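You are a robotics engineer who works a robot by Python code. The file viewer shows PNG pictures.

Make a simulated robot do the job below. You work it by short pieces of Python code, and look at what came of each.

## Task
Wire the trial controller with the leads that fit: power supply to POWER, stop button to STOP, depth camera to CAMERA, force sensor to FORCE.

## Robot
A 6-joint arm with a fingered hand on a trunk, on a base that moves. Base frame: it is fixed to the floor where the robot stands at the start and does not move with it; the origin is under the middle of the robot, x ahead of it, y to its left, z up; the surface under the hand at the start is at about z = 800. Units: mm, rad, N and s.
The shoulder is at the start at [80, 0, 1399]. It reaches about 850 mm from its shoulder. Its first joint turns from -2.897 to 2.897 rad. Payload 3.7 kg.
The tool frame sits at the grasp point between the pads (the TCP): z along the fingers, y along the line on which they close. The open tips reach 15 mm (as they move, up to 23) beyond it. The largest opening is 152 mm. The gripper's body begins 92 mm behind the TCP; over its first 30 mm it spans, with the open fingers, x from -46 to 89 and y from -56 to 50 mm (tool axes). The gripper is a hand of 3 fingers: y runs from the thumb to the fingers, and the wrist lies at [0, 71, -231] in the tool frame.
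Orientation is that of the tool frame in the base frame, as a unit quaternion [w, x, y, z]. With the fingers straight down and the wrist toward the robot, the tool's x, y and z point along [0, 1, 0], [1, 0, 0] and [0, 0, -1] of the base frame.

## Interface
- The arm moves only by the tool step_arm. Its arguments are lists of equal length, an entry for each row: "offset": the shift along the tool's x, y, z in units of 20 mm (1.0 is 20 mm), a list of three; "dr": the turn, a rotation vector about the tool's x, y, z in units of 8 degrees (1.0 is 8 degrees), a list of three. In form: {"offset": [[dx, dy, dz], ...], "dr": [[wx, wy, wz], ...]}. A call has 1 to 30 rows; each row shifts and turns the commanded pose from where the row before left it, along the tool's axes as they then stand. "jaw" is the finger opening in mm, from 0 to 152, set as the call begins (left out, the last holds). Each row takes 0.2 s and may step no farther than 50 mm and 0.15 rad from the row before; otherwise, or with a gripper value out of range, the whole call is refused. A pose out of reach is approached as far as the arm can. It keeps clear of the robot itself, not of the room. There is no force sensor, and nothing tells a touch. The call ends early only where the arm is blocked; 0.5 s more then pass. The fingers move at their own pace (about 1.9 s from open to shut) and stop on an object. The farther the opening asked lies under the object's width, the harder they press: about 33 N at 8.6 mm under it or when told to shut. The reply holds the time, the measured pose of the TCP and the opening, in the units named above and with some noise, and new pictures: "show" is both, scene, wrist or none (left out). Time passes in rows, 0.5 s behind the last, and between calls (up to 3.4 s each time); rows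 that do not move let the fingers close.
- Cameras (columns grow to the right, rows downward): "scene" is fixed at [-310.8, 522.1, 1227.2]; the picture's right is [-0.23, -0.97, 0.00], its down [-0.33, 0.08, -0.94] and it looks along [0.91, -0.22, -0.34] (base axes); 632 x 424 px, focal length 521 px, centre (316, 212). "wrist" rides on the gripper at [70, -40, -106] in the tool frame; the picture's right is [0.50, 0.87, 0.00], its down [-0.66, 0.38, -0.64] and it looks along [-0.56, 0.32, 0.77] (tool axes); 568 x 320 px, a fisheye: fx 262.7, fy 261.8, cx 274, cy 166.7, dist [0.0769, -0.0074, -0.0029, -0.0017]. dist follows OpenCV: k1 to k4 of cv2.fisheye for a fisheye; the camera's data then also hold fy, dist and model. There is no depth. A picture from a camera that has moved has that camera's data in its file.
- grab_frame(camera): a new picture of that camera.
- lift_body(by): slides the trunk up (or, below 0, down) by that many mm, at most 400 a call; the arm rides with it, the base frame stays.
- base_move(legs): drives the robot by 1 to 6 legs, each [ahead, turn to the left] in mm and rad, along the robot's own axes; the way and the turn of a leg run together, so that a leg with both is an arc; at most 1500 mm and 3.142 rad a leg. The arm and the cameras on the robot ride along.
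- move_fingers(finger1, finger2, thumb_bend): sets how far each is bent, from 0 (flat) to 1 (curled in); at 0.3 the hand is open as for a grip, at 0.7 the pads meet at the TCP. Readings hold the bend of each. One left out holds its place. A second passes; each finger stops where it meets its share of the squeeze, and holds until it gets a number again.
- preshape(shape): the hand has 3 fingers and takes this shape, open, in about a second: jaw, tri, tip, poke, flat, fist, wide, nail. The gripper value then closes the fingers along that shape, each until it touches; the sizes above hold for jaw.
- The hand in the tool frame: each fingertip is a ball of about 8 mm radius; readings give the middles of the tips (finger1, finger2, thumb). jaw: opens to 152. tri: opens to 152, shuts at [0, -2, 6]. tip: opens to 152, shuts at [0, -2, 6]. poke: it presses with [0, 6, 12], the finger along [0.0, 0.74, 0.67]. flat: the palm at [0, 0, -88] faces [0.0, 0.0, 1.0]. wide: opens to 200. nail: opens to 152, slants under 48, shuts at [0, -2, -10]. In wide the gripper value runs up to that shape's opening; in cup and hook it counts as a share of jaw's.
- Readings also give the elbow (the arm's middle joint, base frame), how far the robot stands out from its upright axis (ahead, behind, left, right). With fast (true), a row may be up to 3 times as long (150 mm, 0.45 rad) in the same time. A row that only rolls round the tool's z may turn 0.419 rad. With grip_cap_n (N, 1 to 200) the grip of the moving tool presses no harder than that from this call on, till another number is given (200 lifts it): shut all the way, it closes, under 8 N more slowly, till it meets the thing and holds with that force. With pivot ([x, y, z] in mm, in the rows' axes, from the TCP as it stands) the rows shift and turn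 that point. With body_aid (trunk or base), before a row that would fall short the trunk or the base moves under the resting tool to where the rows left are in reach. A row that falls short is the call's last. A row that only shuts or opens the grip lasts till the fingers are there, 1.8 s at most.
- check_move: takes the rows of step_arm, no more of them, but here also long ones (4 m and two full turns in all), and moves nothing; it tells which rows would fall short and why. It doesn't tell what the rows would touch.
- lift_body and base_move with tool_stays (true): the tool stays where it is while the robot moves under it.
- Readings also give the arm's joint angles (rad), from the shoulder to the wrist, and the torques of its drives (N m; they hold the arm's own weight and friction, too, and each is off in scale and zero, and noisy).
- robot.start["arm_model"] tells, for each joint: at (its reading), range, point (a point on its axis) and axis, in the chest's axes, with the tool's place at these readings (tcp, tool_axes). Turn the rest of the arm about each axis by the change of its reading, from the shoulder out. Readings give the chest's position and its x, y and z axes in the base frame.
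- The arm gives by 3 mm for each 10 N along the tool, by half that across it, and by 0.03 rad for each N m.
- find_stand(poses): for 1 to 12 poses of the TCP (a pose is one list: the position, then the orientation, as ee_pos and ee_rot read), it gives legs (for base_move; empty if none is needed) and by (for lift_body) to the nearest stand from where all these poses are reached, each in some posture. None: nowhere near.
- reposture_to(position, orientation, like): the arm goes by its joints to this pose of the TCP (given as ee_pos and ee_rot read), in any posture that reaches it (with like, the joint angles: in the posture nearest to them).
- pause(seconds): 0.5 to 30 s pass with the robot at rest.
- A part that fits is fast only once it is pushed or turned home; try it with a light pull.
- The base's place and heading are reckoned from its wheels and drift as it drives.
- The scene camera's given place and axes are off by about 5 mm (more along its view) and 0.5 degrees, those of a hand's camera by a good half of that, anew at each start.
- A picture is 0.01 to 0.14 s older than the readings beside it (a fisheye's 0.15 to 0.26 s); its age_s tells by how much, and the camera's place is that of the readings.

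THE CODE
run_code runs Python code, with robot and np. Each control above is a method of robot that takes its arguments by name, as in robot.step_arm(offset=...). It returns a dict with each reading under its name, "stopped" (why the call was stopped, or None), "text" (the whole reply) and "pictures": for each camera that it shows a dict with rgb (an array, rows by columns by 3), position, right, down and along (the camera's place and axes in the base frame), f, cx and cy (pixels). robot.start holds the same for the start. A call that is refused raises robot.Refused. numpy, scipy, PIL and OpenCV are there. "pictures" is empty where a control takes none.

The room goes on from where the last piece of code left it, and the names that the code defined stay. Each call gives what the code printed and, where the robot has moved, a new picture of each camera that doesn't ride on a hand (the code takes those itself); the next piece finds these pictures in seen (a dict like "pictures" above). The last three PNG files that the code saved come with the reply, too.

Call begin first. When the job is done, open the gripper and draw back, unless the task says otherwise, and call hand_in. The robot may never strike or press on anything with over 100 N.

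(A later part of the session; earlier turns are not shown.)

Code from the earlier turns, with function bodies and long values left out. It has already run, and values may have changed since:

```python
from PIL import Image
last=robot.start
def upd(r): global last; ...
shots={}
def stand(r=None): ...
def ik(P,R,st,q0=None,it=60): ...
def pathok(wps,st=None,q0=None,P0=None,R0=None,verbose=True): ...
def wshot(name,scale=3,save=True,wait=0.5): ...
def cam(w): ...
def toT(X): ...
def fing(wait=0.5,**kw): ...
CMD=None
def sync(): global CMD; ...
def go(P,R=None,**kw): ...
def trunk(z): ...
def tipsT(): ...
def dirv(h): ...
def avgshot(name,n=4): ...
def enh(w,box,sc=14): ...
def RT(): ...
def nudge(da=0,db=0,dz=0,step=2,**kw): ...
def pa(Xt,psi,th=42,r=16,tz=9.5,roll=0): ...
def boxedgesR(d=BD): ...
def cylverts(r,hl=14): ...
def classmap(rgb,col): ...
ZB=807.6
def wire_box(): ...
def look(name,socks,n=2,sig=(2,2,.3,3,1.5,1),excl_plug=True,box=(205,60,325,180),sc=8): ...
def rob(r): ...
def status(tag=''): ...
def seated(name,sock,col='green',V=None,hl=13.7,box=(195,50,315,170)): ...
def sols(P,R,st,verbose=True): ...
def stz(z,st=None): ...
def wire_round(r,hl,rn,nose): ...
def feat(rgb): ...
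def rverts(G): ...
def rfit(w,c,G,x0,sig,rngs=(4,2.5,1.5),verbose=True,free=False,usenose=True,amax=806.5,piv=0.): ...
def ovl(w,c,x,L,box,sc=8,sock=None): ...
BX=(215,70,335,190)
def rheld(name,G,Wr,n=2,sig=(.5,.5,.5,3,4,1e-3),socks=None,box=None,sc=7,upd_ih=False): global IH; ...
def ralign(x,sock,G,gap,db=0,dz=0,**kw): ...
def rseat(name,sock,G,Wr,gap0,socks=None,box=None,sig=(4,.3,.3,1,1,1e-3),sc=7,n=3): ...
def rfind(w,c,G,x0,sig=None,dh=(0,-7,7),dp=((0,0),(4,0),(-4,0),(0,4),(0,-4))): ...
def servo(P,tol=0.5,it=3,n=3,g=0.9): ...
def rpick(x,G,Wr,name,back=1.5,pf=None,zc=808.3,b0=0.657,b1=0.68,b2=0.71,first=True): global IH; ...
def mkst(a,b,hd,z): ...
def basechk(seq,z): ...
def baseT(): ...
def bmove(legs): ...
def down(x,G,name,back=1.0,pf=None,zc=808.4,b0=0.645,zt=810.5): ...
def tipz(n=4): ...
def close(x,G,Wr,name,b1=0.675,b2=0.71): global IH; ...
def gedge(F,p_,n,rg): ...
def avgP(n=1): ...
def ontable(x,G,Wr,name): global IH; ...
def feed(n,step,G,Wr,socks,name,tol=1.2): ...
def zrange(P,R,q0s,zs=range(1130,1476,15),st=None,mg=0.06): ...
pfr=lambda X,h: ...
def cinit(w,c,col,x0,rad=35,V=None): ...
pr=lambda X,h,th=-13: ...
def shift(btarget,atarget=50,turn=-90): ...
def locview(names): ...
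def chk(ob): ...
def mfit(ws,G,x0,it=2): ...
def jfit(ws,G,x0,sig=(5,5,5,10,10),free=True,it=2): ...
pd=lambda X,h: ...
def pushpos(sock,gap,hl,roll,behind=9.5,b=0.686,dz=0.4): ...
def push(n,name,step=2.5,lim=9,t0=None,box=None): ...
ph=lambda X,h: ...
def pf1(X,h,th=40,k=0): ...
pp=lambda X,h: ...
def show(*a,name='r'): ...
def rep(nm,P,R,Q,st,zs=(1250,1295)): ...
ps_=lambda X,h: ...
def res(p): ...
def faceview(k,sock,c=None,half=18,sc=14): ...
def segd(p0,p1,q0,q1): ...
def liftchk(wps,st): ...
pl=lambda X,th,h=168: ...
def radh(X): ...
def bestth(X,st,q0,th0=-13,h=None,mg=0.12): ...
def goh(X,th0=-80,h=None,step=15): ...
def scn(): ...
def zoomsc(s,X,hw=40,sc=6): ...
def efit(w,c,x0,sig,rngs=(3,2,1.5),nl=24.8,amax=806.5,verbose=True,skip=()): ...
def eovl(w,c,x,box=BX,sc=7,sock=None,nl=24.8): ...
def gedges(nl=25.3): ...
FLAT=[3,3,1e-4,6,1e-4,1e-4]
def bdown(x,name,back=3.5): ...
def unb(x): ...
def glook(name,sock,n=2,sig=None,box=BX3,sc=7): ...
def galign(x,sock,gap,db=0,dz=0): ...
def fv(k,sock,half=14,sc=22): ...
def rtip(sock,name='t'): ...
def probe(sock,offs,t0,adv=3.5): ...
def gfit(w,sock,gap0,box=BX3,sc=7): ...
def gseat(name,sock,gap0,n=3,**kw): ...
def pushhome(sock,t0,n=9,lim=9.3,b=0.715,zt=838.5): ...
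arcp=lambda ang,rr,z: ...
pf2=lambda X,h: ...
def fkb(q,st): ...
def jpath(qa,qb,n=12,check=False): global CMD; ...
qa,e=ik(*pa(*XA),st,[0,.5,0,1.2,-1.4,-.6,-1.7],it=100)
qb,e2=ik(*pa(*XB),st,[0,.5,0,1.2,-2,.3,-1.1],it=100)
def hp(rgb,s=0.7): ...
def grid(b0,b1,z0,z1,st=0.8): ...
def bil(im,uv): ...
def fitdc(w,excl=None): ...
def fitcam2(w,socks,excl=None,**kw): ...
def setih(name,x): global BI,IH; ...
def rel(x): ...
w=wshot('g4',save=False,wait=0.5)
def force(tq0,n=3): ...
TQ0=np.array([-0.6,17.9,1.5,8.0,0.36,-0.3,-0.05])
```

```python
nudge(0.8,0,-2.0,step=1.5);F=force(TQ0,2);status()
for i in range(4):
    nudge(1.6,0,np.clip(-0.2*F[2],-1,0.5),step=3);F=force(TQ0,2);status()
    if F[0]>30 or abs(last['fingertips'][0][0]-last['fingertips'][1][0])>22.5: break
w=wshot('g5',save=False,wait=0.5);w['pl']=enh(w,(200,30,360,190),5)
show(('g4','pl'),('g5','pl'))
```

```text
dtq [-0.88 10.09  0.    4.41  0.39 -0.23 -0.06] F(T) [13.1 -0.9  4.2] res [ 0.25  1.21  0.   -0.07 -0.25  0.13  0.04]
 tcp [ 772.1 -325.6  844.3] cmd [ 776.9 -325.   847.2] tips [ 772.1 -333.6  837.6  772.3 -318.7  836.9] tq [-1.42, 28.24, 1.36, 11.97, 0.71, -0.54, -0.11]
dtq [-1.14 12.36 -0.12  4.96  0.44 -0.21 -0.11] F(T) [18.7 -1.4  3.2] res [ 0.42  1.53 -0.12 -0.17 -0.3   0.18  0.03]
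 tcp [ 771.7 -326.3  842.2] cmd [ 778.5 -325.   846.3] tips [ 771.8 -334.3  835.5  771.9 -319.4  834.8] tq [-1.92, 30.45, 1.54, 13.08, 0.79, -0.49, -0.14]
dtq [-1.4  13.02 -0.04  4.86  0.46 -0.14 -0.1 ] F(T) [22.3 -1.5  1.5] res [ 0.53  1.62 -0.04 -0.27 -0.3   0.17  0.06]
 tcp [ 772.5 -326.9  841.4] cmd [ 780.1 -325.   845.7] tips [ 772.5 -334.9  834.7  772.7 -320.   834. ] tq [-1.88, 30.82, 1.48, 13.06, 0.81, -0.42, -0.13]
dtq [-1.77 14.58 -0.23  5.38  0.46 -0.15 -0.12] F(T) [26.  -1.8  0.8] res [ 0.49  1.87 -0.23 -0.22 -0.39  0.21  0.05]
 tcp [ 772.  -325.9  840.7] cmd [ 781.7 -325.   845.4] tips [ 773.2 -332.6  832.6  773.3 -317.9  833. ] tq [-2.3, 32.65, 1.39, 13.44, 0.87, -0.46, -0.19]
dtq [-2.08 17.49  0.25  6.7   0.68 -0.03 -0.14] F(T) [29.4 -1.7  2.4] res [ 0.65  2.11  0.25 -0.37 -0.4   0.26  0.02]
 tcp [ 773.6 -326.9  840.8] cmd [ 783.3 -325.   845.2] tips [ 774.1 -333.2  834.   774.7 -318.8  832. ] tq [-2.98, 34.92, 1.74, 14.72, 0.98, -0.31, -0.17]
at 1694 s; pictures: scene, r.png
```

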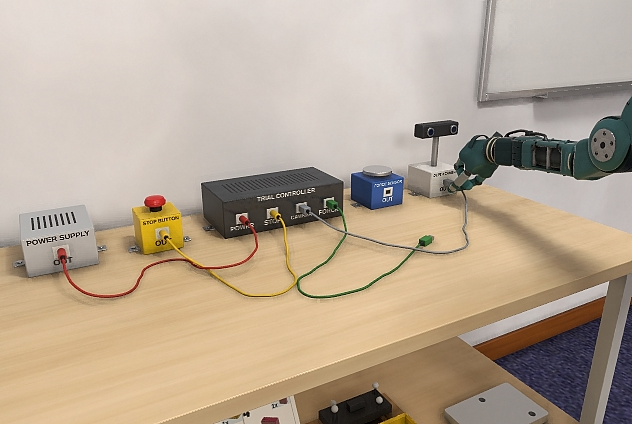

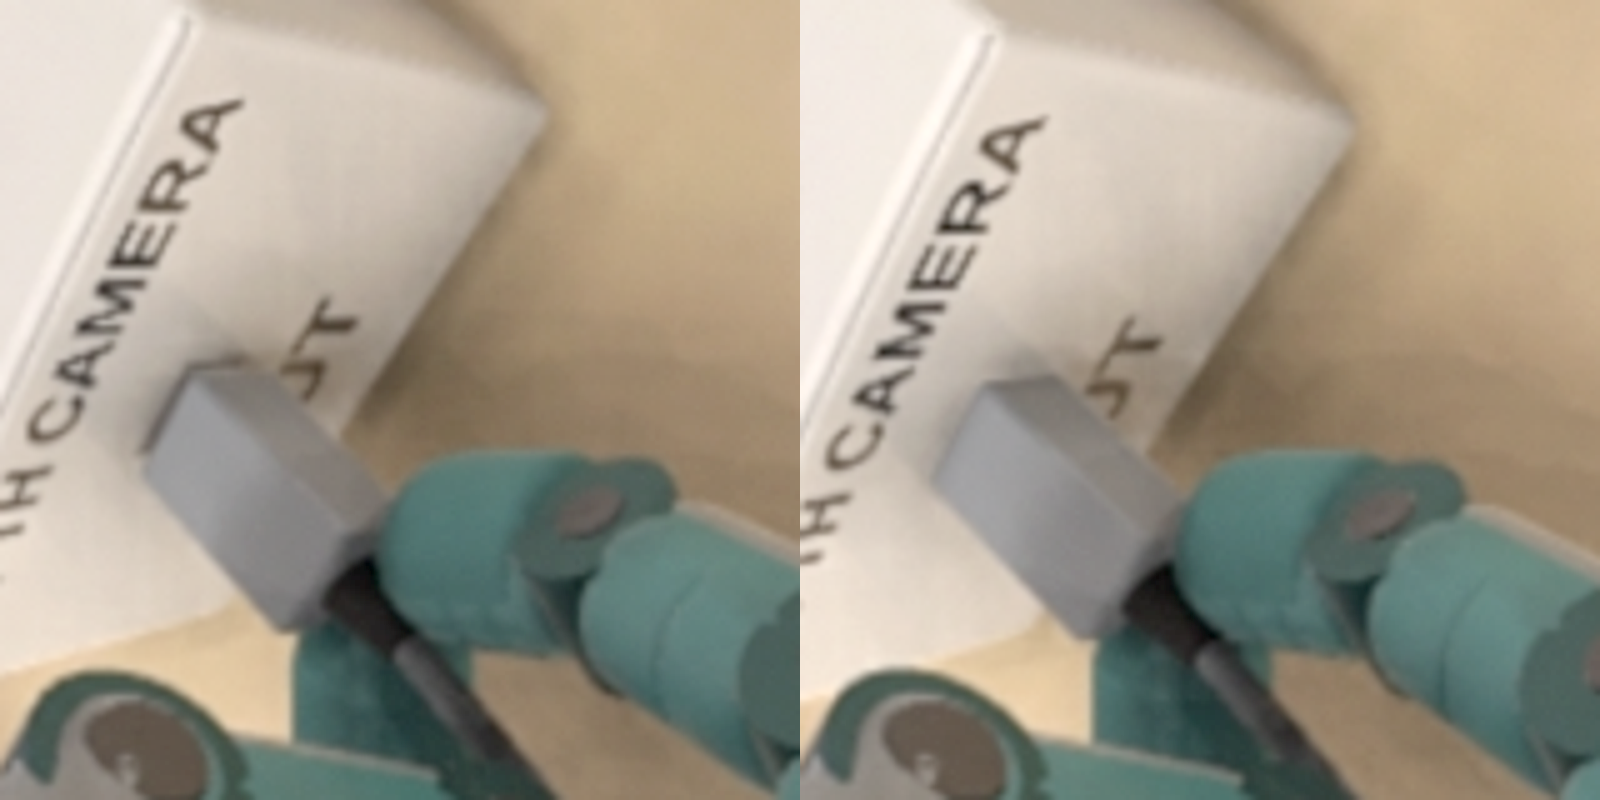

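```python
nudge(-7,0,-0.5,step=3);status()
nudge(-7,-0.3,-1.0,step=3);status()
fing(finger1=0.58,finger2=0.58);status()
nudge(2,0,8,step=3)
w,c,xs=gseat('g6','dc',0.5)
show(('g6','ov'),('g6','pl'))
```

```text
tcp [ 771.9 -325.8  842.5] cmd [ 776.3 -325.   844.7] tips [ 773.  -332.5  834.3  773.  -317.7  833.7] tq [-2.02, 28.21, 1.88, 11.72, 0.71, -0.34, -0.08]
 tcp [ 771.1 -325.2  841.3] cmd [ 769.3 -325.3  843.7] tips [ 770.6 -332.2  835.5  771.  -318.9  836.2] tq [0.15, 19.88, 1.58, 9.23, 0.45, -0.38, -0.17]
bend [0.57, 0.57, 1.0] tips [[28.9, 17.2, 6.5], [-28.8, 17.5, 6.3], [0.1, 28.9, -40.1]] r [33.63 33.7  28.9 ]
 tcp [ 770.  -326.1  843. ] cmd [ 769.3 -325.3  843.7] tips [ 761.7 -355.   826.6  761.3 -297.3  826.6] tq [-0.72, 18.13, 1.25, 8.08, 0.3, -0.17, -0.05]
(2172, 0.029, array([ 0.43, -0.36, -0.68])) gap -0.51 [-13.1   0.4   0. ] [-0. -0. -0.]
at 1699 s; pictures: scene, r.png
```

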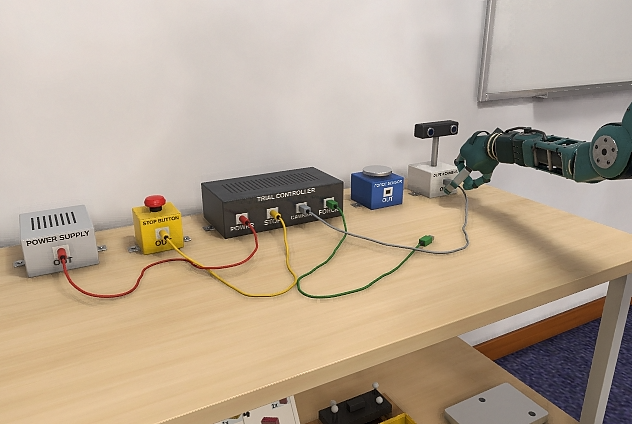

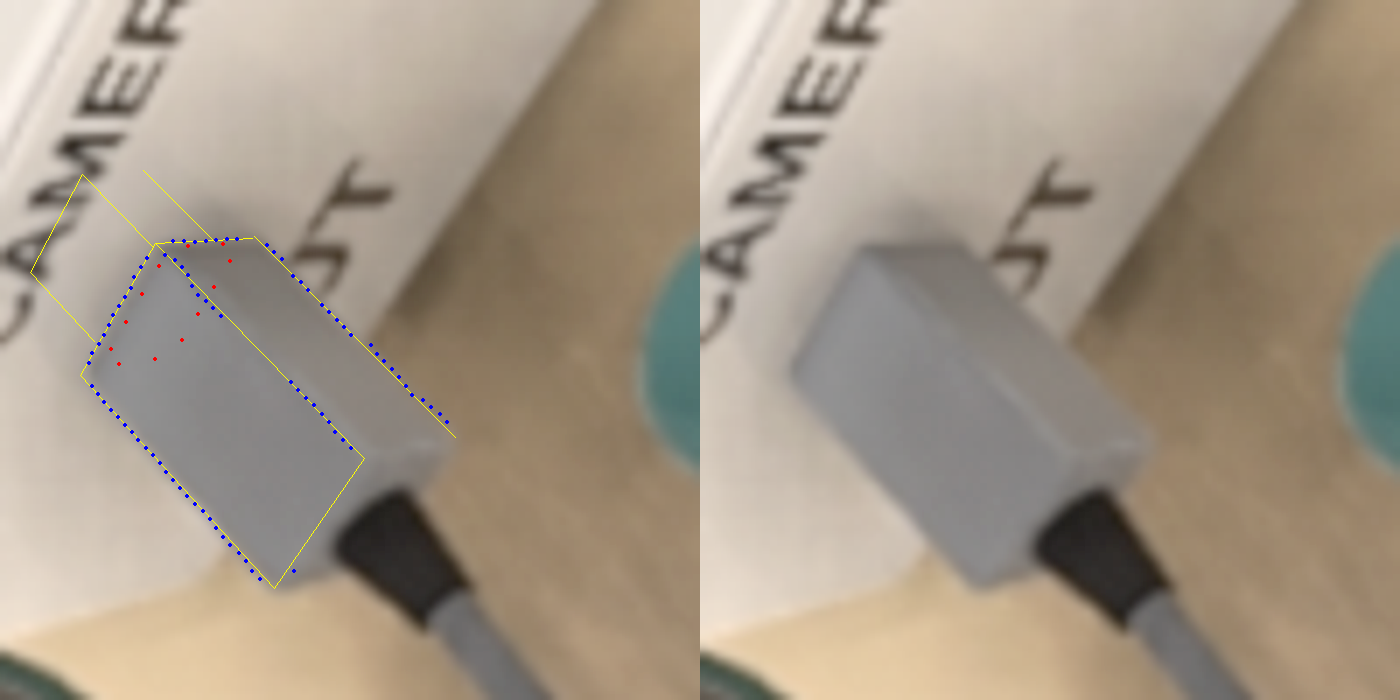

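```python
nudge(-5,0,12,step=5)
go(*pa((705,-326,862),6),free=False,step=10)
r=upd(robot.lift_body(by=25));sync()
print(stand(),last['joint angles'],qb)
status()
jpath(qb,qa,check=True)
```

```text
at [ 706.4 -327.5  874.4] err [ 1.8 -1.5 -0. ] aerr [-0.2 -0.2 -0.3] q [ 0.39  0.31  0.    1.4  -2.07  0.56 -1.07]
(108.0, -174.2, np.float64(0.2583671468227588), 1334.4) [0.396, 0.312, 0.0, 1.398, -2.077, 0.56, -1.068] [ 0.4   0.31  0.    1.36 -2.02  0.55 -1.14]
 tcp [ 706.9 -326.8  898.4] cmd [ 706.9 -326.8  898.4] tips [ 701.5 -356.5  882.1  695.3 -299.2  881.8] tq [-0.45, 14.17, 1.1, 8.42, 0.41, -0.42, -0.04]
every row is in reach
fingertips at the last pose, as now bent (base frame): [[698.0, -182.0, 872.0], [727.0, -132.0, 872.0], [679.0, -137.0, 899.0]]
at 1703 s; pictures: scene
```

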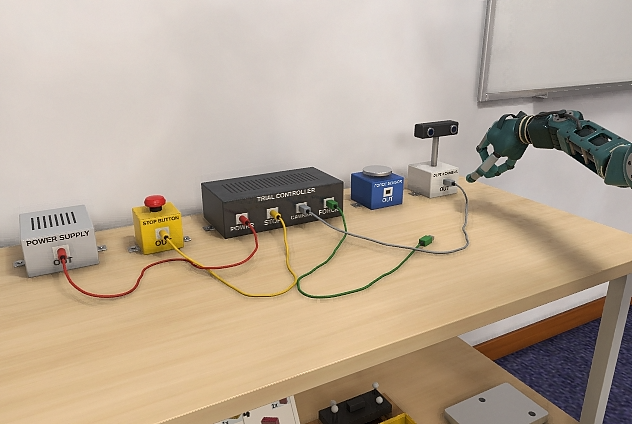

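```python
jpath(np.array(last['joint angles']),qa)
status()
for z in (1220,1250,1280,1310):
    print('trunk',z)
    st=stz(z)
    q0,e=ik(*pa((600,-90,880),-60),st,np.array(last['joint angles']),it=80);print(q0,e)
    P0,R0=pa((600,-90,880),-60)
    pathok([pa((588,-81,812),-66),pa((600,-90,850),-55),pa((700,-146,850),0),pa((785,-146,842),0)],st=st,q0=q0,P0=P0,R0=R0)
```

```text
stopped None [] q [-0.009, 0.216, 0.0, 1.506, -1.234, -0.852, -1.913] err [-1.   0.7  0.6] [0.  0.5 0.1] trunk 1334.4
 tcp [ 644.4 -334.4  887.4] cmd [ 645.2 -335.3  886.8] tips [ 617.8 -348.9  871.3  658.3 -307.8  871. ] tq [-0.92, 13.37, 1.38, 8.03, -0.45, 0.06, -0.06]
trunk 1220
[-0.65  0.56  0.    1.4  -1.49 -1.75 -1.94] 0.001294880999497935
  q [-0.67  0.59  0.    1.08 -1.45 -1.84 -1.64] worst 0.0 margin 0.16 jump 0.09 elbow [299. -58. 957.] min 950
  q [-0.65  0.48  0.    1.42 -1.46 -1.66 -1.89] worst 0.0 margin 0.16 jump 0.13 elbow [277. -79. 934.] min 934
  q [-0.13  0.25  0.    1.79 -0.23 -0.63 -2.93] worst 0.1 margin 0.07 jump 0.18 elbow [ 246. -180.  898.] min 897
  q [-0.1   0.49  0.    1.37 -0.25 -0.45 -2.9 ] worst 0.1 margin 0.07 jump 0.18 elbow [ 319. -175.  936.] min 897
trunk 1250
[-0.65  0.54  0.    1.32 -1.47 -1.74 -1.84] 0.0012586347087290065
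  q [-0.67  0.6   0.    0.94 -1.42 -1.83 -1.51] worst 0.0 margin 0.18 jump 0.11 elbow [301. -56. 989.] min 977
  q [-0.65  0.47  0.    1.33 -1.45 -1.65 -1.79] worst 0.0 margin 0.18 jump 0.15 elbow [274. -82. 961.] min 961
  q [-0.13  0.23  0.    1.71 -0.27 -0.52 -2.89] worst 0.1 margin 0.12 jump 0.2 elbow [ 238. -181.  926.] min 924
  q [-0.1   0.48  0.    1.28 -0.33 -0.35 -2.82] worst 0.1 margin 0.12 jump 0.2 elbow [ 316. -175.  964.] min 924
trunk 1280
[-0.65  0.53  0.    1.23 -1.46 -1.73 -1.74] 0.0016420418556461185
  q [-0.67  0.64  0.    0.76 -1.38 -1.8  -1.36] worst 0.0 margin 0.21 jump 0.15 elbow [ 308.  -50. 1027.] min 1006
  q [-0.65  0.46  0.    1.22 -1.44 -1.64 -1.68] worst 0.0 margin 0.21 jump 0.18 elbow [273. -83. 991.] min 991
  q [-0.13  0.21  0.    1.61 -0.34 -0.42 -2.81] worst 0.1 margin 0.19 jump 0.23 elbow [ 233. -182.  954.] min 952
  q [-0.1   0.48  0.    1.16 -0.47 -0.24 -2.66] worst 0.1 margin 0.19 jump 0.23 elbow [ 316. -175.  994.] min 952
trunk 1310
[-0.65  0.53  0.    1.11 -1.44 -1.71 -1.62] 0.0031907756475232957
  q [-0.67  0.74  0.    0.44 -1.34 -1.76 -1.14] worst 0.1 margin 0.24 jump 0.27 elbow [ 326.  -35. 1081.] min 1038
  q [-0.65  0.47  0.    1.1  -1.43 -1.62 -1.56] worst 0.1 margin 0.24 jump 0.31 elbow [ 275.  -81. 1022.] min 1022
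  q [-0.13  0.21  0.    1.51 -0.45 -0.32 -2.69] worst 0.1 margin 0.24 jump 0.31 elbow [ 231. -182.  983.] min 982
  q [-0.1   0.5   0.    1.03 -0.88 -0.14 -2.25] worst 0.1 margin 0.24 jump 0.31 elbow [ 320. -175. 1027.] min 982
at 1706 s; pictures: scene
```

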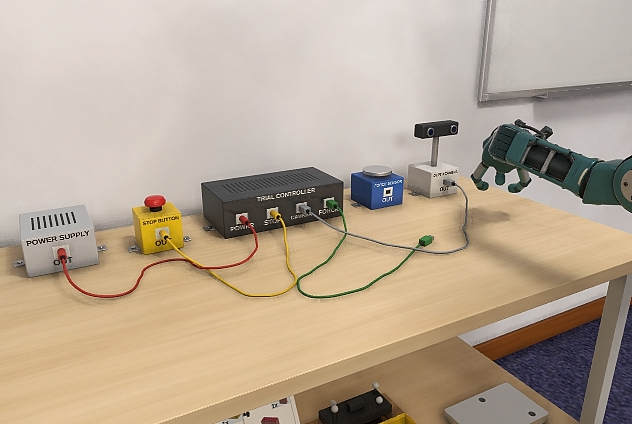

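```python
trunk(1262)
go(*pa((600,-200,880),-55))
go(*pa((584,-75,850),-64))
w=avgshot('h0',3);c=cam(w)
xg=efit(w,c,np.array([588,-81,ZB,-66,0,0.]),FLAT,rngs=(8,5,3,1.5))
w['ov']=eovl(w,c,xg,box=(190,30,350,190),sc=5)
show(('h0','ov'))
Image.fromarray(w['rgb']).resize((1136,640)).save('w.png')
```

```text
trunk 1263.9 None elbow [ 245. -193.  942.]
at [ 600.6 -199.7  889.8] err [ 0.9 -0.  -2.6] aerr [-0.2 -0.4  0.1] q [-0.43  0.3   0.    1.66 -1.38 -1.46 -1.97]
at [583.5 -74.7 861.4] err [-0.4 -0.1 -1. ] aerr [ 0.2  0.1 -0.1] q [-0.69  0.57  0.    1.1  -1.45 -1.83 -1.63]
efit [586.84 -79.85 807.6  -70.61   0.     0.  ] n 86 mad 0.38
at 1712 s; pictures: scene, r.png, w.png
```

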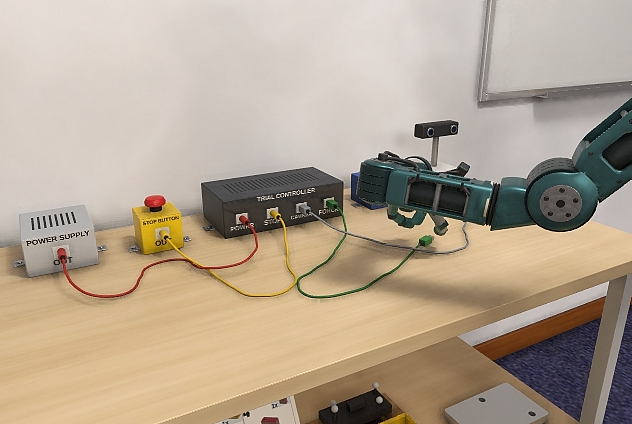

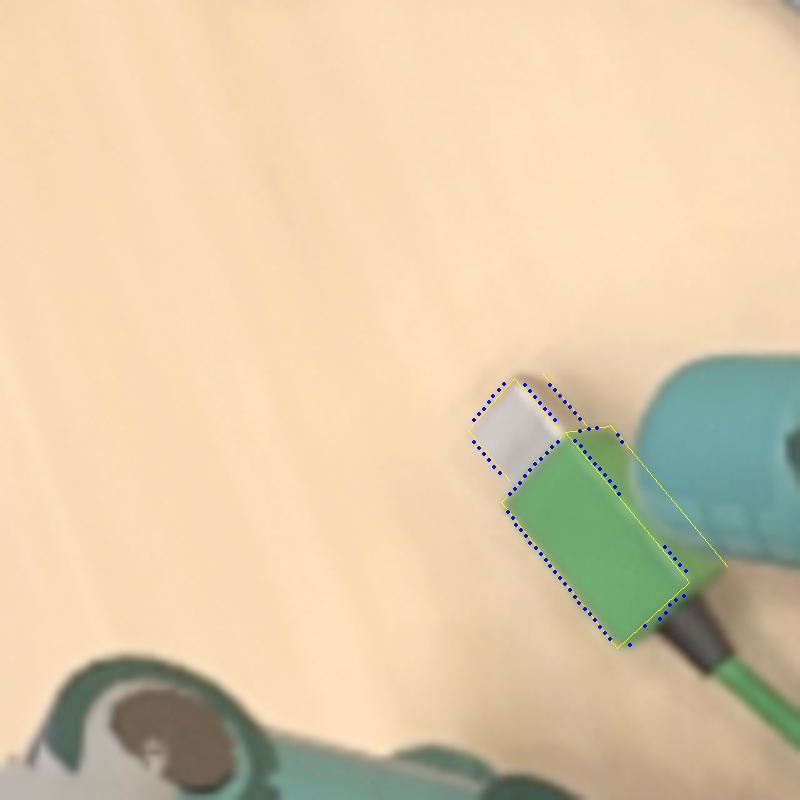

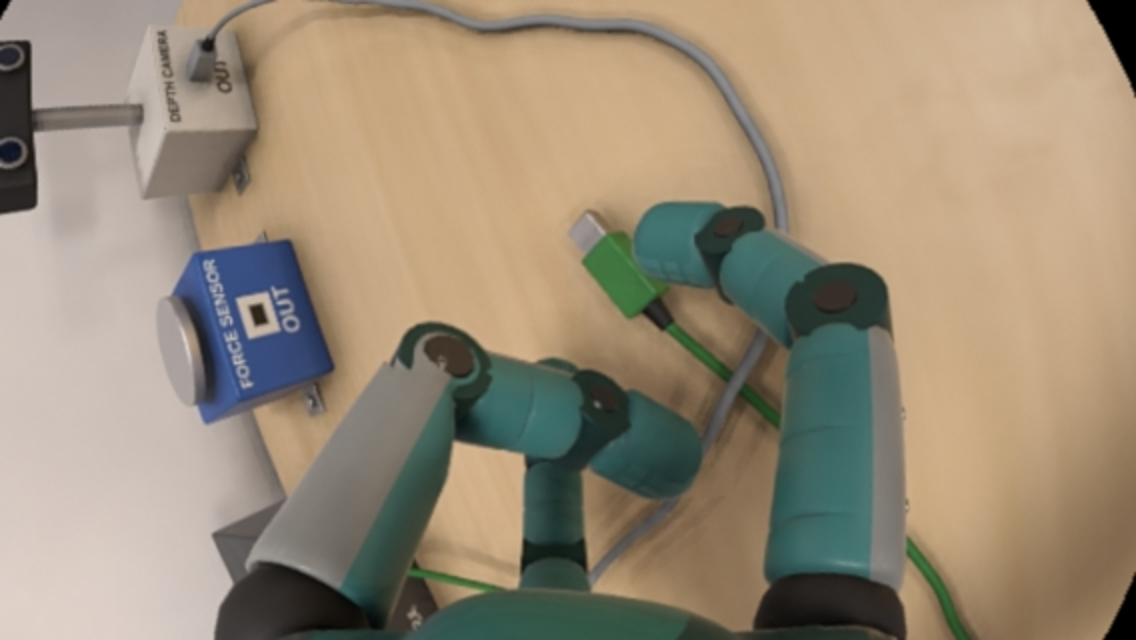

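```python
pathok([pa((585,-76,830),xg[3]),pa((585,-76,812),xg[3])])
go(*pa((585.5,-76.5,832),xg[3]),step=10)
x=bdown(xg,'h1')
w=avgshot('h2',2);c=cam(w);x=efit(w,c,x,FLAT,rngs=(3,2,1.5));w['ov']=eovl(w,c,x);print(rel(x))
show(('h1','ov'),('h2','ov'))
```

```text
q [-0.68  0.68  0.    0.81 -1.4  -1.9  -1.44] worst 0.1 margin 0.11 jump 0.15 elbow [ 316.  -44. 1021.] min 1007
  q [-0.68  0.71  0.    0.69 -1.37 -1.88 -1.34] worst 0.1 margin 0.11 jump 0.15 elbow [ 321.  -39. 1028.] min 1007
at [585.4 -75.6 843.5] err [ 0.   0.5 -0.9] aerr [0.1 0.1 0.1] q [-0.67  0.68  0.    0.83 -1.4  -1.9  -1.45]
bend [0.61, 0.61, 0.99] tips [[22.6, 13.7, 5.4], [-21.8, 12.9, 5.6], [-0.2, 28.7, -40.5]] r [26.43 25.33 28.7 ]
efit [587.36 -80.43 807.6  -69.54   0.     0.  ] n 119 mad 0.36
servo [-0.2  0.2  1.4]
bend [0.63, 0.63, 0.99] tips [[19.0, 10.9, 5.7], [-19.0, 11.0, 5.5], [-0.6, 28.9, -40.2]] r [21.9  21.95 28.91]
 tcp [585.9 -77.3 827.1] cmd [585.7 -76.6 827.8] tips [566.5 -79.6 815.6 602.3 -66.7 815.7] tq [-0.64, 18.9, 0.95, 6.34, -0.7, -0.29, -0.03]
 tcp [585.6 -76.9 822.4] cmd [585.7 -76.6 823. ] tips [566.2 -79.2 810.9 602.  -66.3 811. ] tq [-0.6, 19.3, 1.15, 6.34, -0.7, -0.31, -0.01]
tips rel [(-8.5, -19.4), (-8.1, 18.7)]
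efit [586.7  -80.66 807.6  -69.61   0.     0.  ] n 110 mad 0.31
[[ -8.57 -18.58]
 [ -8.13  19.34]]
at 1720 s; pictures: scene, r.png
```

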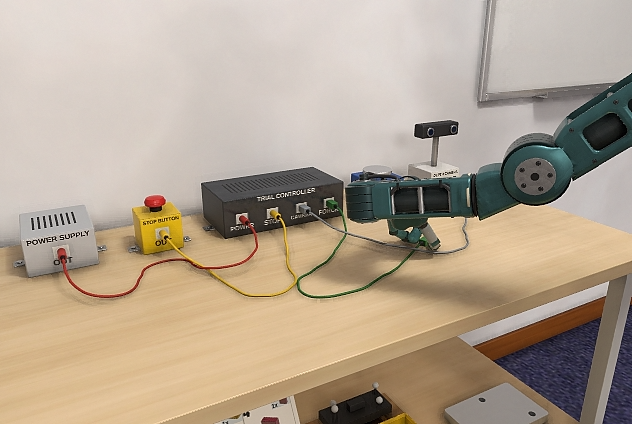

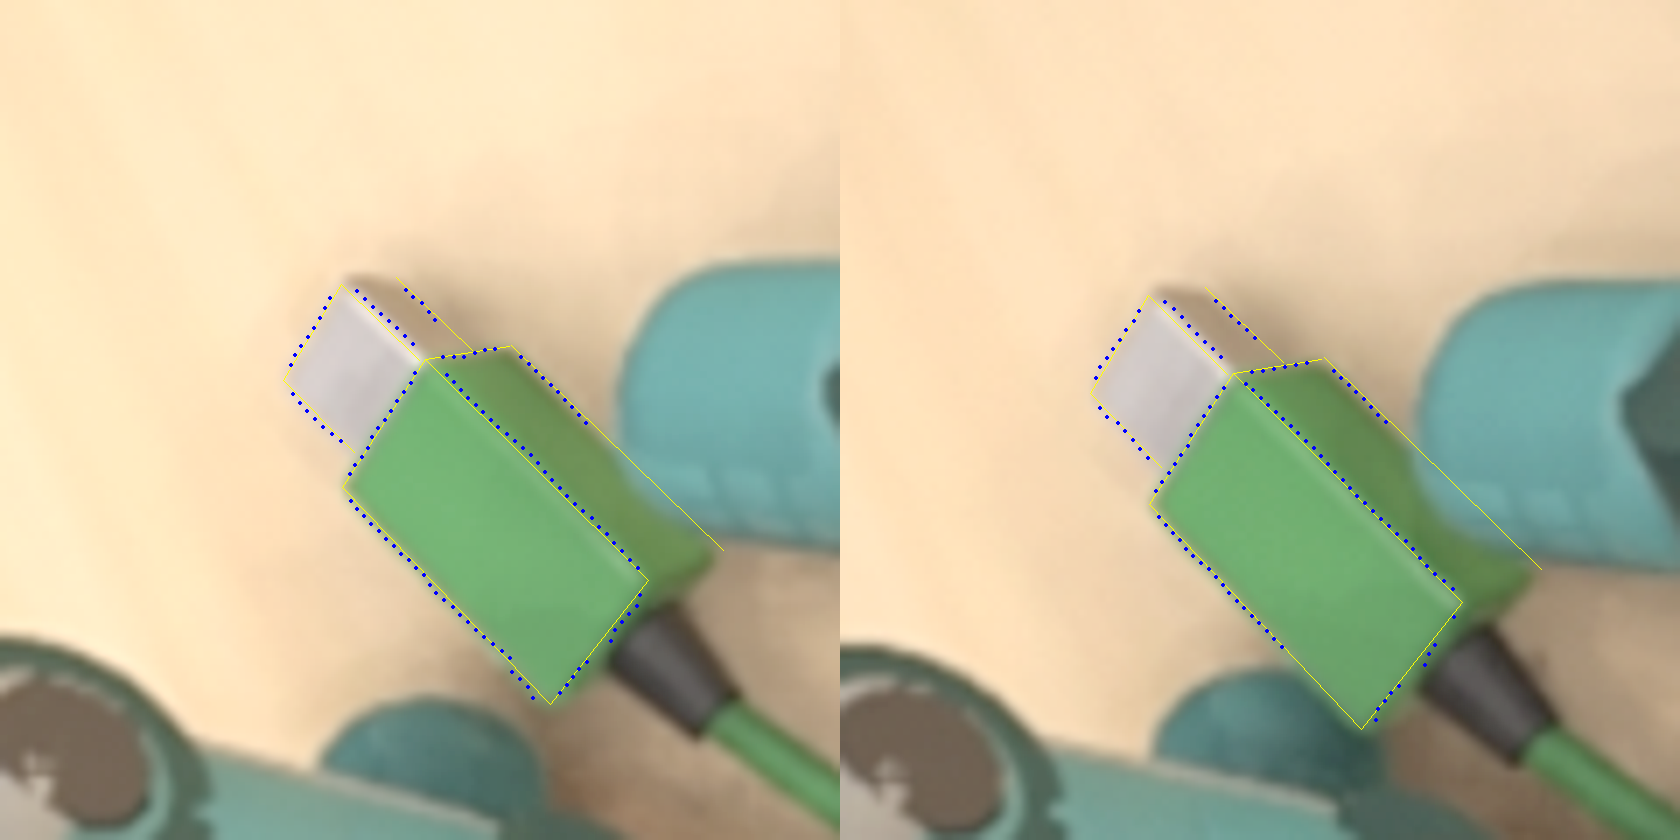

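```python
d=1.5*dirv(x[3])-0.3*dirv(x[3]+90)
nudge(d[0],d[1],0)
fing(finger1=0.648,finger2=0.648);status()
nudge(dz=810.3-tipsT()[:2,2].mean());status()
w=avgshot('h3',2);c=cam(w);x=efit(w,c,x,FLAT,rngs=(3,2,1.5));w['ov']=eovl(w,c,x);print(rel(x))
shots['o9']['pl']=enh(shots['o9'],BX,7);w['pl']=enh(w,BX,7)
show(('o9','pl'),('h3','pl'))
```

```text
bend [0.64, 0.64, 1.0] tips [[17.1, 9.4, 5.2], [-17.0, 9.2, 5.3], [-0.3, 28.2, -39.9]] r [19.51 19.33 28.2 ]
 tcp [585.8 -78.2 821.8] cmd [586.  -78.1 823. ] tips [568.5 -80.6 811.7 600.7 -69.4 811.7] tq [-0.69, 18.69, 1.57, 6.57, -0.77, -0.29, -0.07]
 tcp [586.1 -78.  821.1] cmd [586.  -78.1 821.6] tips [568.8 -80.3 811.  601.1 -69.2 811. ] tq [-0.52, 19.34, 1.59, 5.93, -0.67, -0.28, 0.02]
efit [586.18 -79.81 807.6  -69.96   0.     0.  ] n 108 mad 0.24
[[ -5.47 -16.4 ]
 [ -4.95  17.68]]
at 1723 s; pictures: scene, r.png
```

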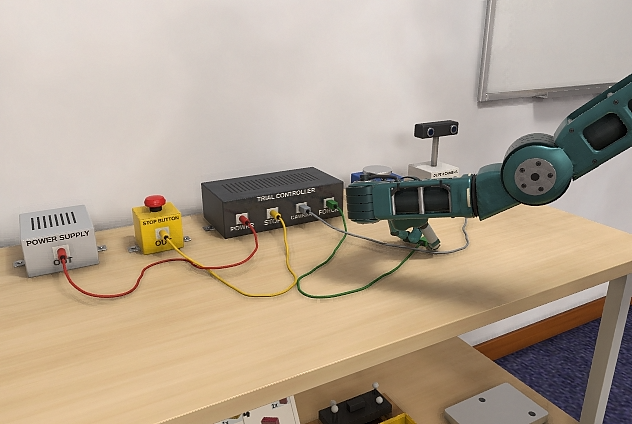

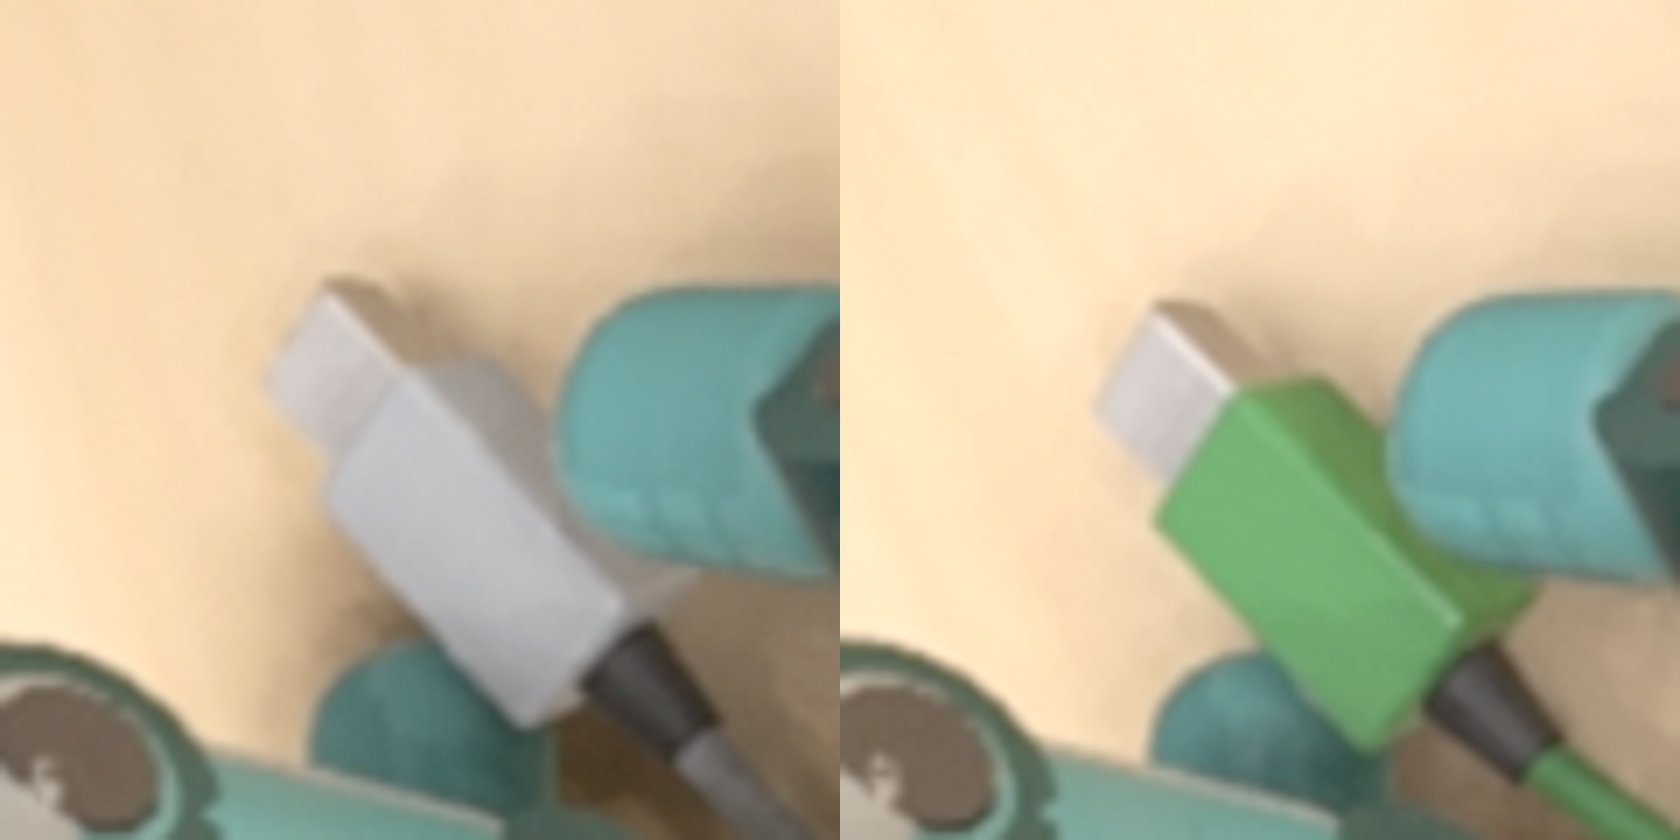

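```python
nudge(dz=-0.6);status()
fing(finger1=0.715,finger2=0.715);status()
x=setih('h4',x);print(x,rel(x))
nudge(dz=12)
w,c,xx=glook('h5',None,box=BX)
show(('h4','ov'),('h5','ov'))
```

```text
tcp [586.2 -77.9 821. ] cmd [586.  -78.1 821. ] tips [568.9 -80.3 810.9 601.1 -69.1 810.9] tq [-0.65, 19.01, 1.53, 6.17, -0.74, -0.31, -0.03]
bend [0.65, 0.65, 0.99] tips [[13.1, 8.1, 9.9], [-12.9, 8.1, 8.8], [0.5, 28.9, -40.2]] r [15.4  15.23 28.9 ]
 tcp [586.3 -77.7 822.5] cmd [586.  -78.1 821. ] tips [574.2 -82.7 809.7 598.4 -73.3 810.6] tq [-0.42, 16.83, 1.48, 5.5, -0.32, -0.13, 0.05]
efit [587.1  -83.07 807.6  -68.33   0.     0.  ] n 87 mad 0.31
efit [587.07 -82.81 807.9  -69.55   1.57   2.81] n 88 mad 0.26
[587.1  -83.07 807.6  -68.33   0.     0.  ] [[ -5.07 -11.75]
 [ -4.87  14.21]]
h5 rigid [586.7 -82.6 817.9 -68.4  -0.1  -0. ] tip [-210.6 -197.5  -21. ] 
   fit [586.3 -82.8 817.5 -66.9  -3.   -0.1] tip [-210.32 -197.38  -22.75] None tq [-0.49, 18.76, 1.6, 6.25] [ 13.1   8.1   9.9 -12.2   7.8   9.8]
at 1728 s; pictures: scene, r.png
```

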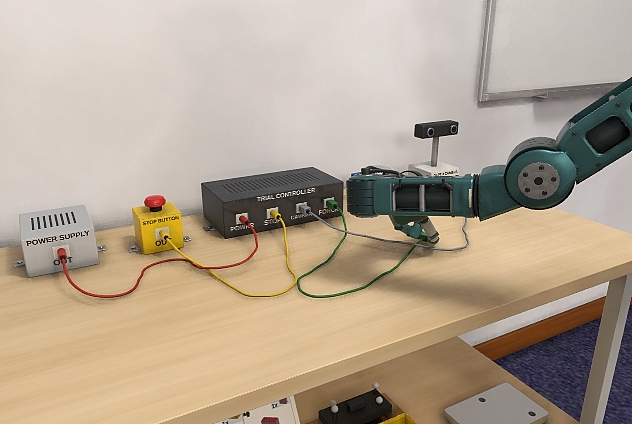

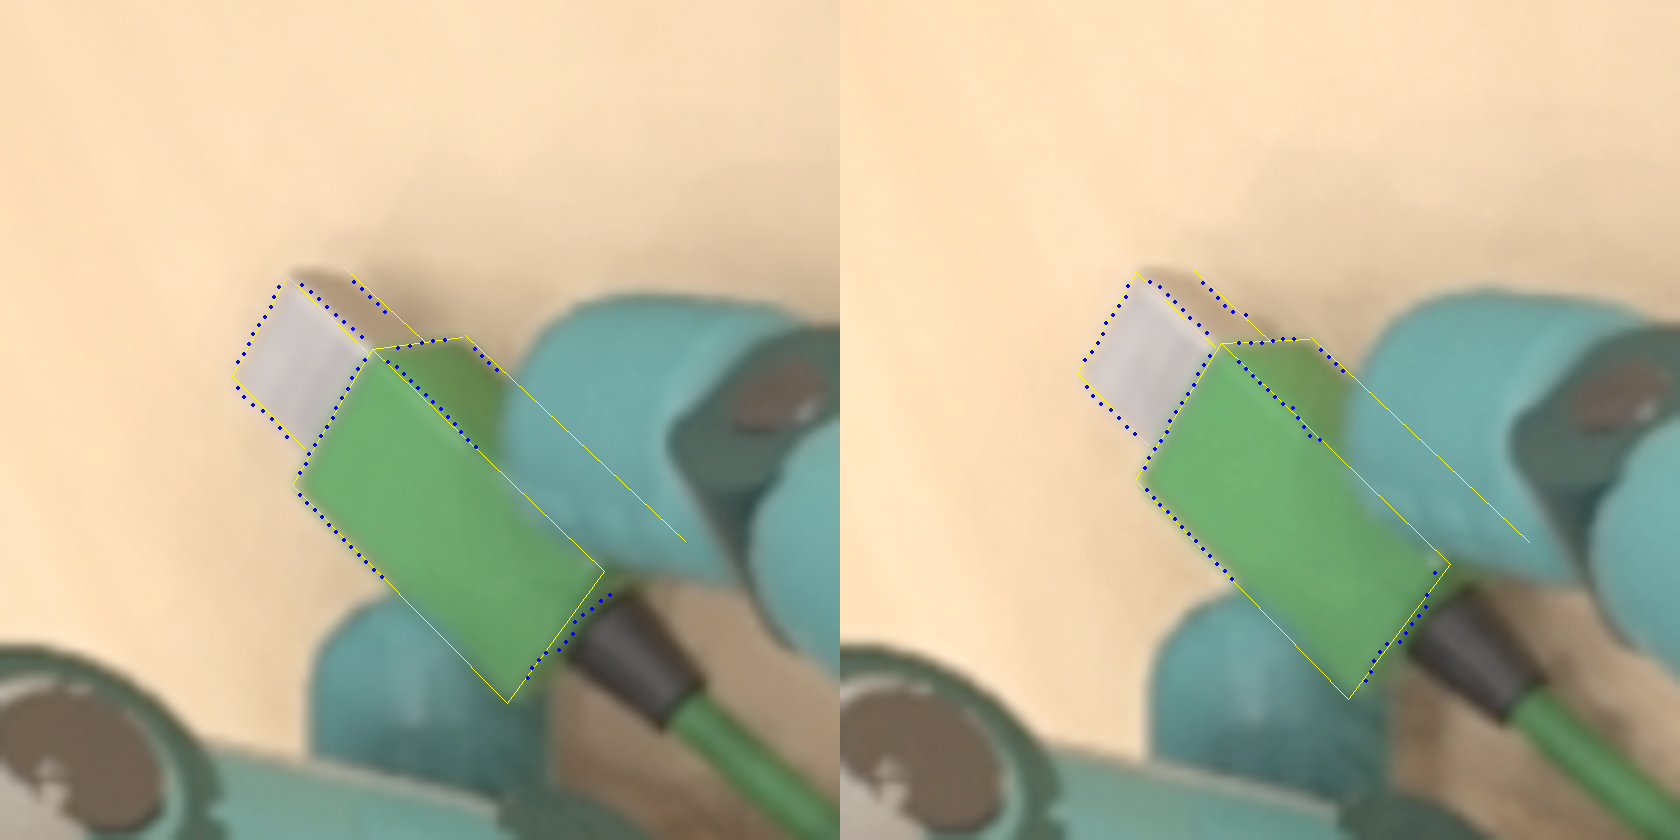

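```python
W=[pa((615,-115,828),-55),pa((655,-138,832),-30),pa((705,-146,842),-1.3)]
pathok(W+[pa((785,-146,843),-1.3)])
go(*W[0],free=False,step=8,astep=0.07)
w,c,xx=glook('h6',None,box=BX)
go(*W[1],free=False,step=8,astep=0.07)
w,c,xx=glook('h7',None,box=BX)
show(('h6','ov'),('h7','ov'))
```

```text
q [-0.59  0.46  0.    1.21 -1.43 -1.57 -1.67] worst 0.0 margin 0.19 jump 0.14 elbow [278. -93. 973.] min 973
  q [-0.42  0.26  0.    1.54 -1.25 -1.02 -1.94] worst 0.0 margin 0.19 jump 0.14 elbow [ 237. -145.  943.] min 943
  q [-0.14  0.24  0.    1.61 -0.39 -0.45 -2.77] worst 0.1 margin 0.19 jump 0.2 elbow [ 239. -179.  940.] min 938
  q [-0.11  0.49  0.    1.22 -0.47 -0.31 -2.67] worst 0.1 margin 0.19 jump 0.2 elbow [ 316. -173.  978.] min 938
at [ 615.2 -114.3  839.7] err [ 0.5  0.3 -0.7] aerr [ 0.  -0.2  0. ] q [-0.59  0.46  0.    1.21 -1.43 -1.57 -1.67]
h6 rigid [ 617.5 -119.4  825.6  -52.9    0.3    0.1] tip [-173.3 -230.6  -13.2] 
   fit [ 617.1 -119.6  825.3  -52.6   -1.2    0.4] tip [-173.58 -230.71  -14.12] None tq [-0.45, 16.98, 1.22, 6.86] [ 13.1   8.1   9.9 -12.2   7.8   9.8]
at [ 654.6 -136.4  844.1] err [-0.   1.4 -0.3] aerr [ 0.1 -0.2 -0.2] q [-0.43  0.26  0.    1.54 -1.25 -1.02 -1.93]
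h7 rigid [ 658.6 -140.2  829.3  -27.9    0.2    0.1] tip [-124.4 -242.3   -9.5] 
   fit [ 658.3 -140.6  829.   -28.5   -0.2    0.1] tip [-124.9  -242.99   -9.93] None tq [-1.06, 13.18, 1.61, 7.33] [ 13.1   8.1   9.9 -12.2   7.8   9.8]
at 1732 s; pictures: scene, r.png
```

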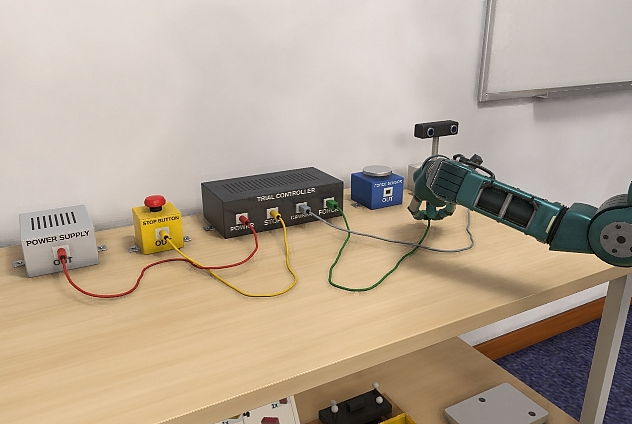

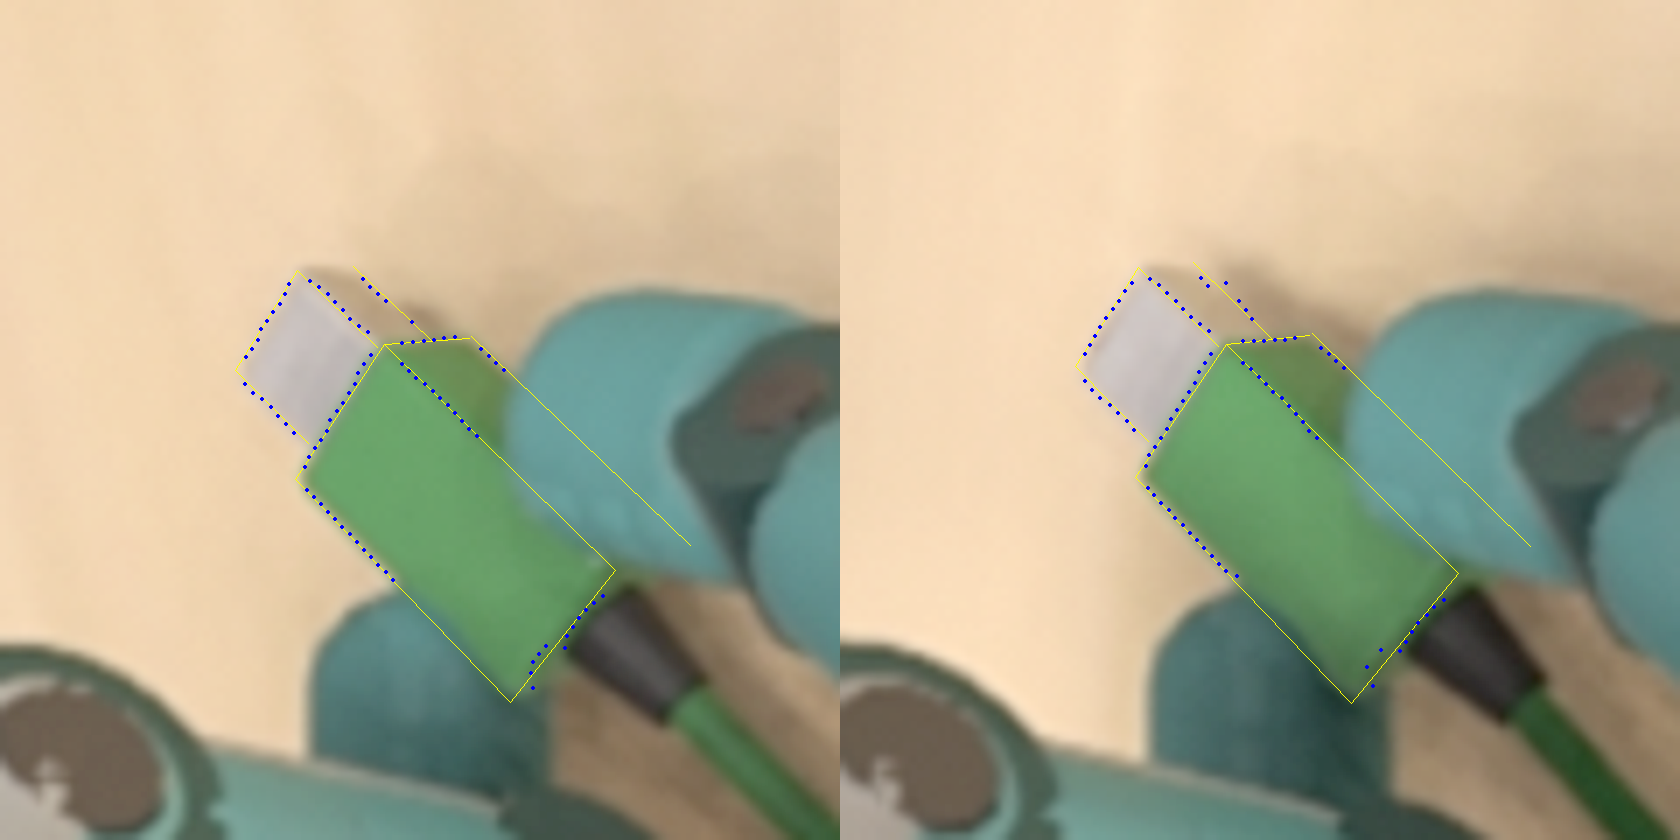

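```python
go(*pa((705,-146,842),-1.7),free=False,step=8,astep=0.07)
w,c,xx=glook('h8',None,box=BX)
go(*pa((753,-146,843),-1.7),free=False,step=8,astep=0.07)
w,c,xx=glook('h9','fs',n=3)
show(('h9','ov'),('h9','pl'))
Image.fromarray(w['rgb']).resize((1136,640)).save('w.png')
```

```text
at [ 703.8 -146.3  854.2] err [-0.8 -0.3 -0.2] aerr [-0.2 -0.1  0.2] q [-0.14  0.23  0.    1.61 -0.4  -0.45 -2.75]
h8 rigid [ 709.9 -147.8  840.1    0.6    0.1   -0.3] tip [ -69.9 -236.7    1.3] 
   fit [ 709.7 -148.6  839.7   -0.9    0.4   -2.4] tip [ -70.16 -238.18    1.07] None tq [-0.71, 13.17, 1.56, 8.01] [ 13.1   8.1   9.9 -12.2   7.8   9.8]
at [ 753.1 -145.3  855.8] err [0.5 0.7 0.4] aerr [-0.1  0.   0.2] q [-0.12  0.38  0.    1.4  -0.43 -0.38 -2.72]
h9 rigid [ 757.8 -148.   840.5    0.7    0.    -0.2] tip [-21.9  -1.4   1.7] 
   fit [ 757.9 -148.6  840.    -2.1    2.7   -1.8] tip [-21.88  -3.3    2.52] (32, 0.21, array([-0.71, -1.03, -0.83])) tq [-0.53, 15.71, 1.69, 8.56] [ 13.1   8.1   9.9 -12.2   7.8   9.8]
at 1737 s; pictures: scene, r.png, w.png
```

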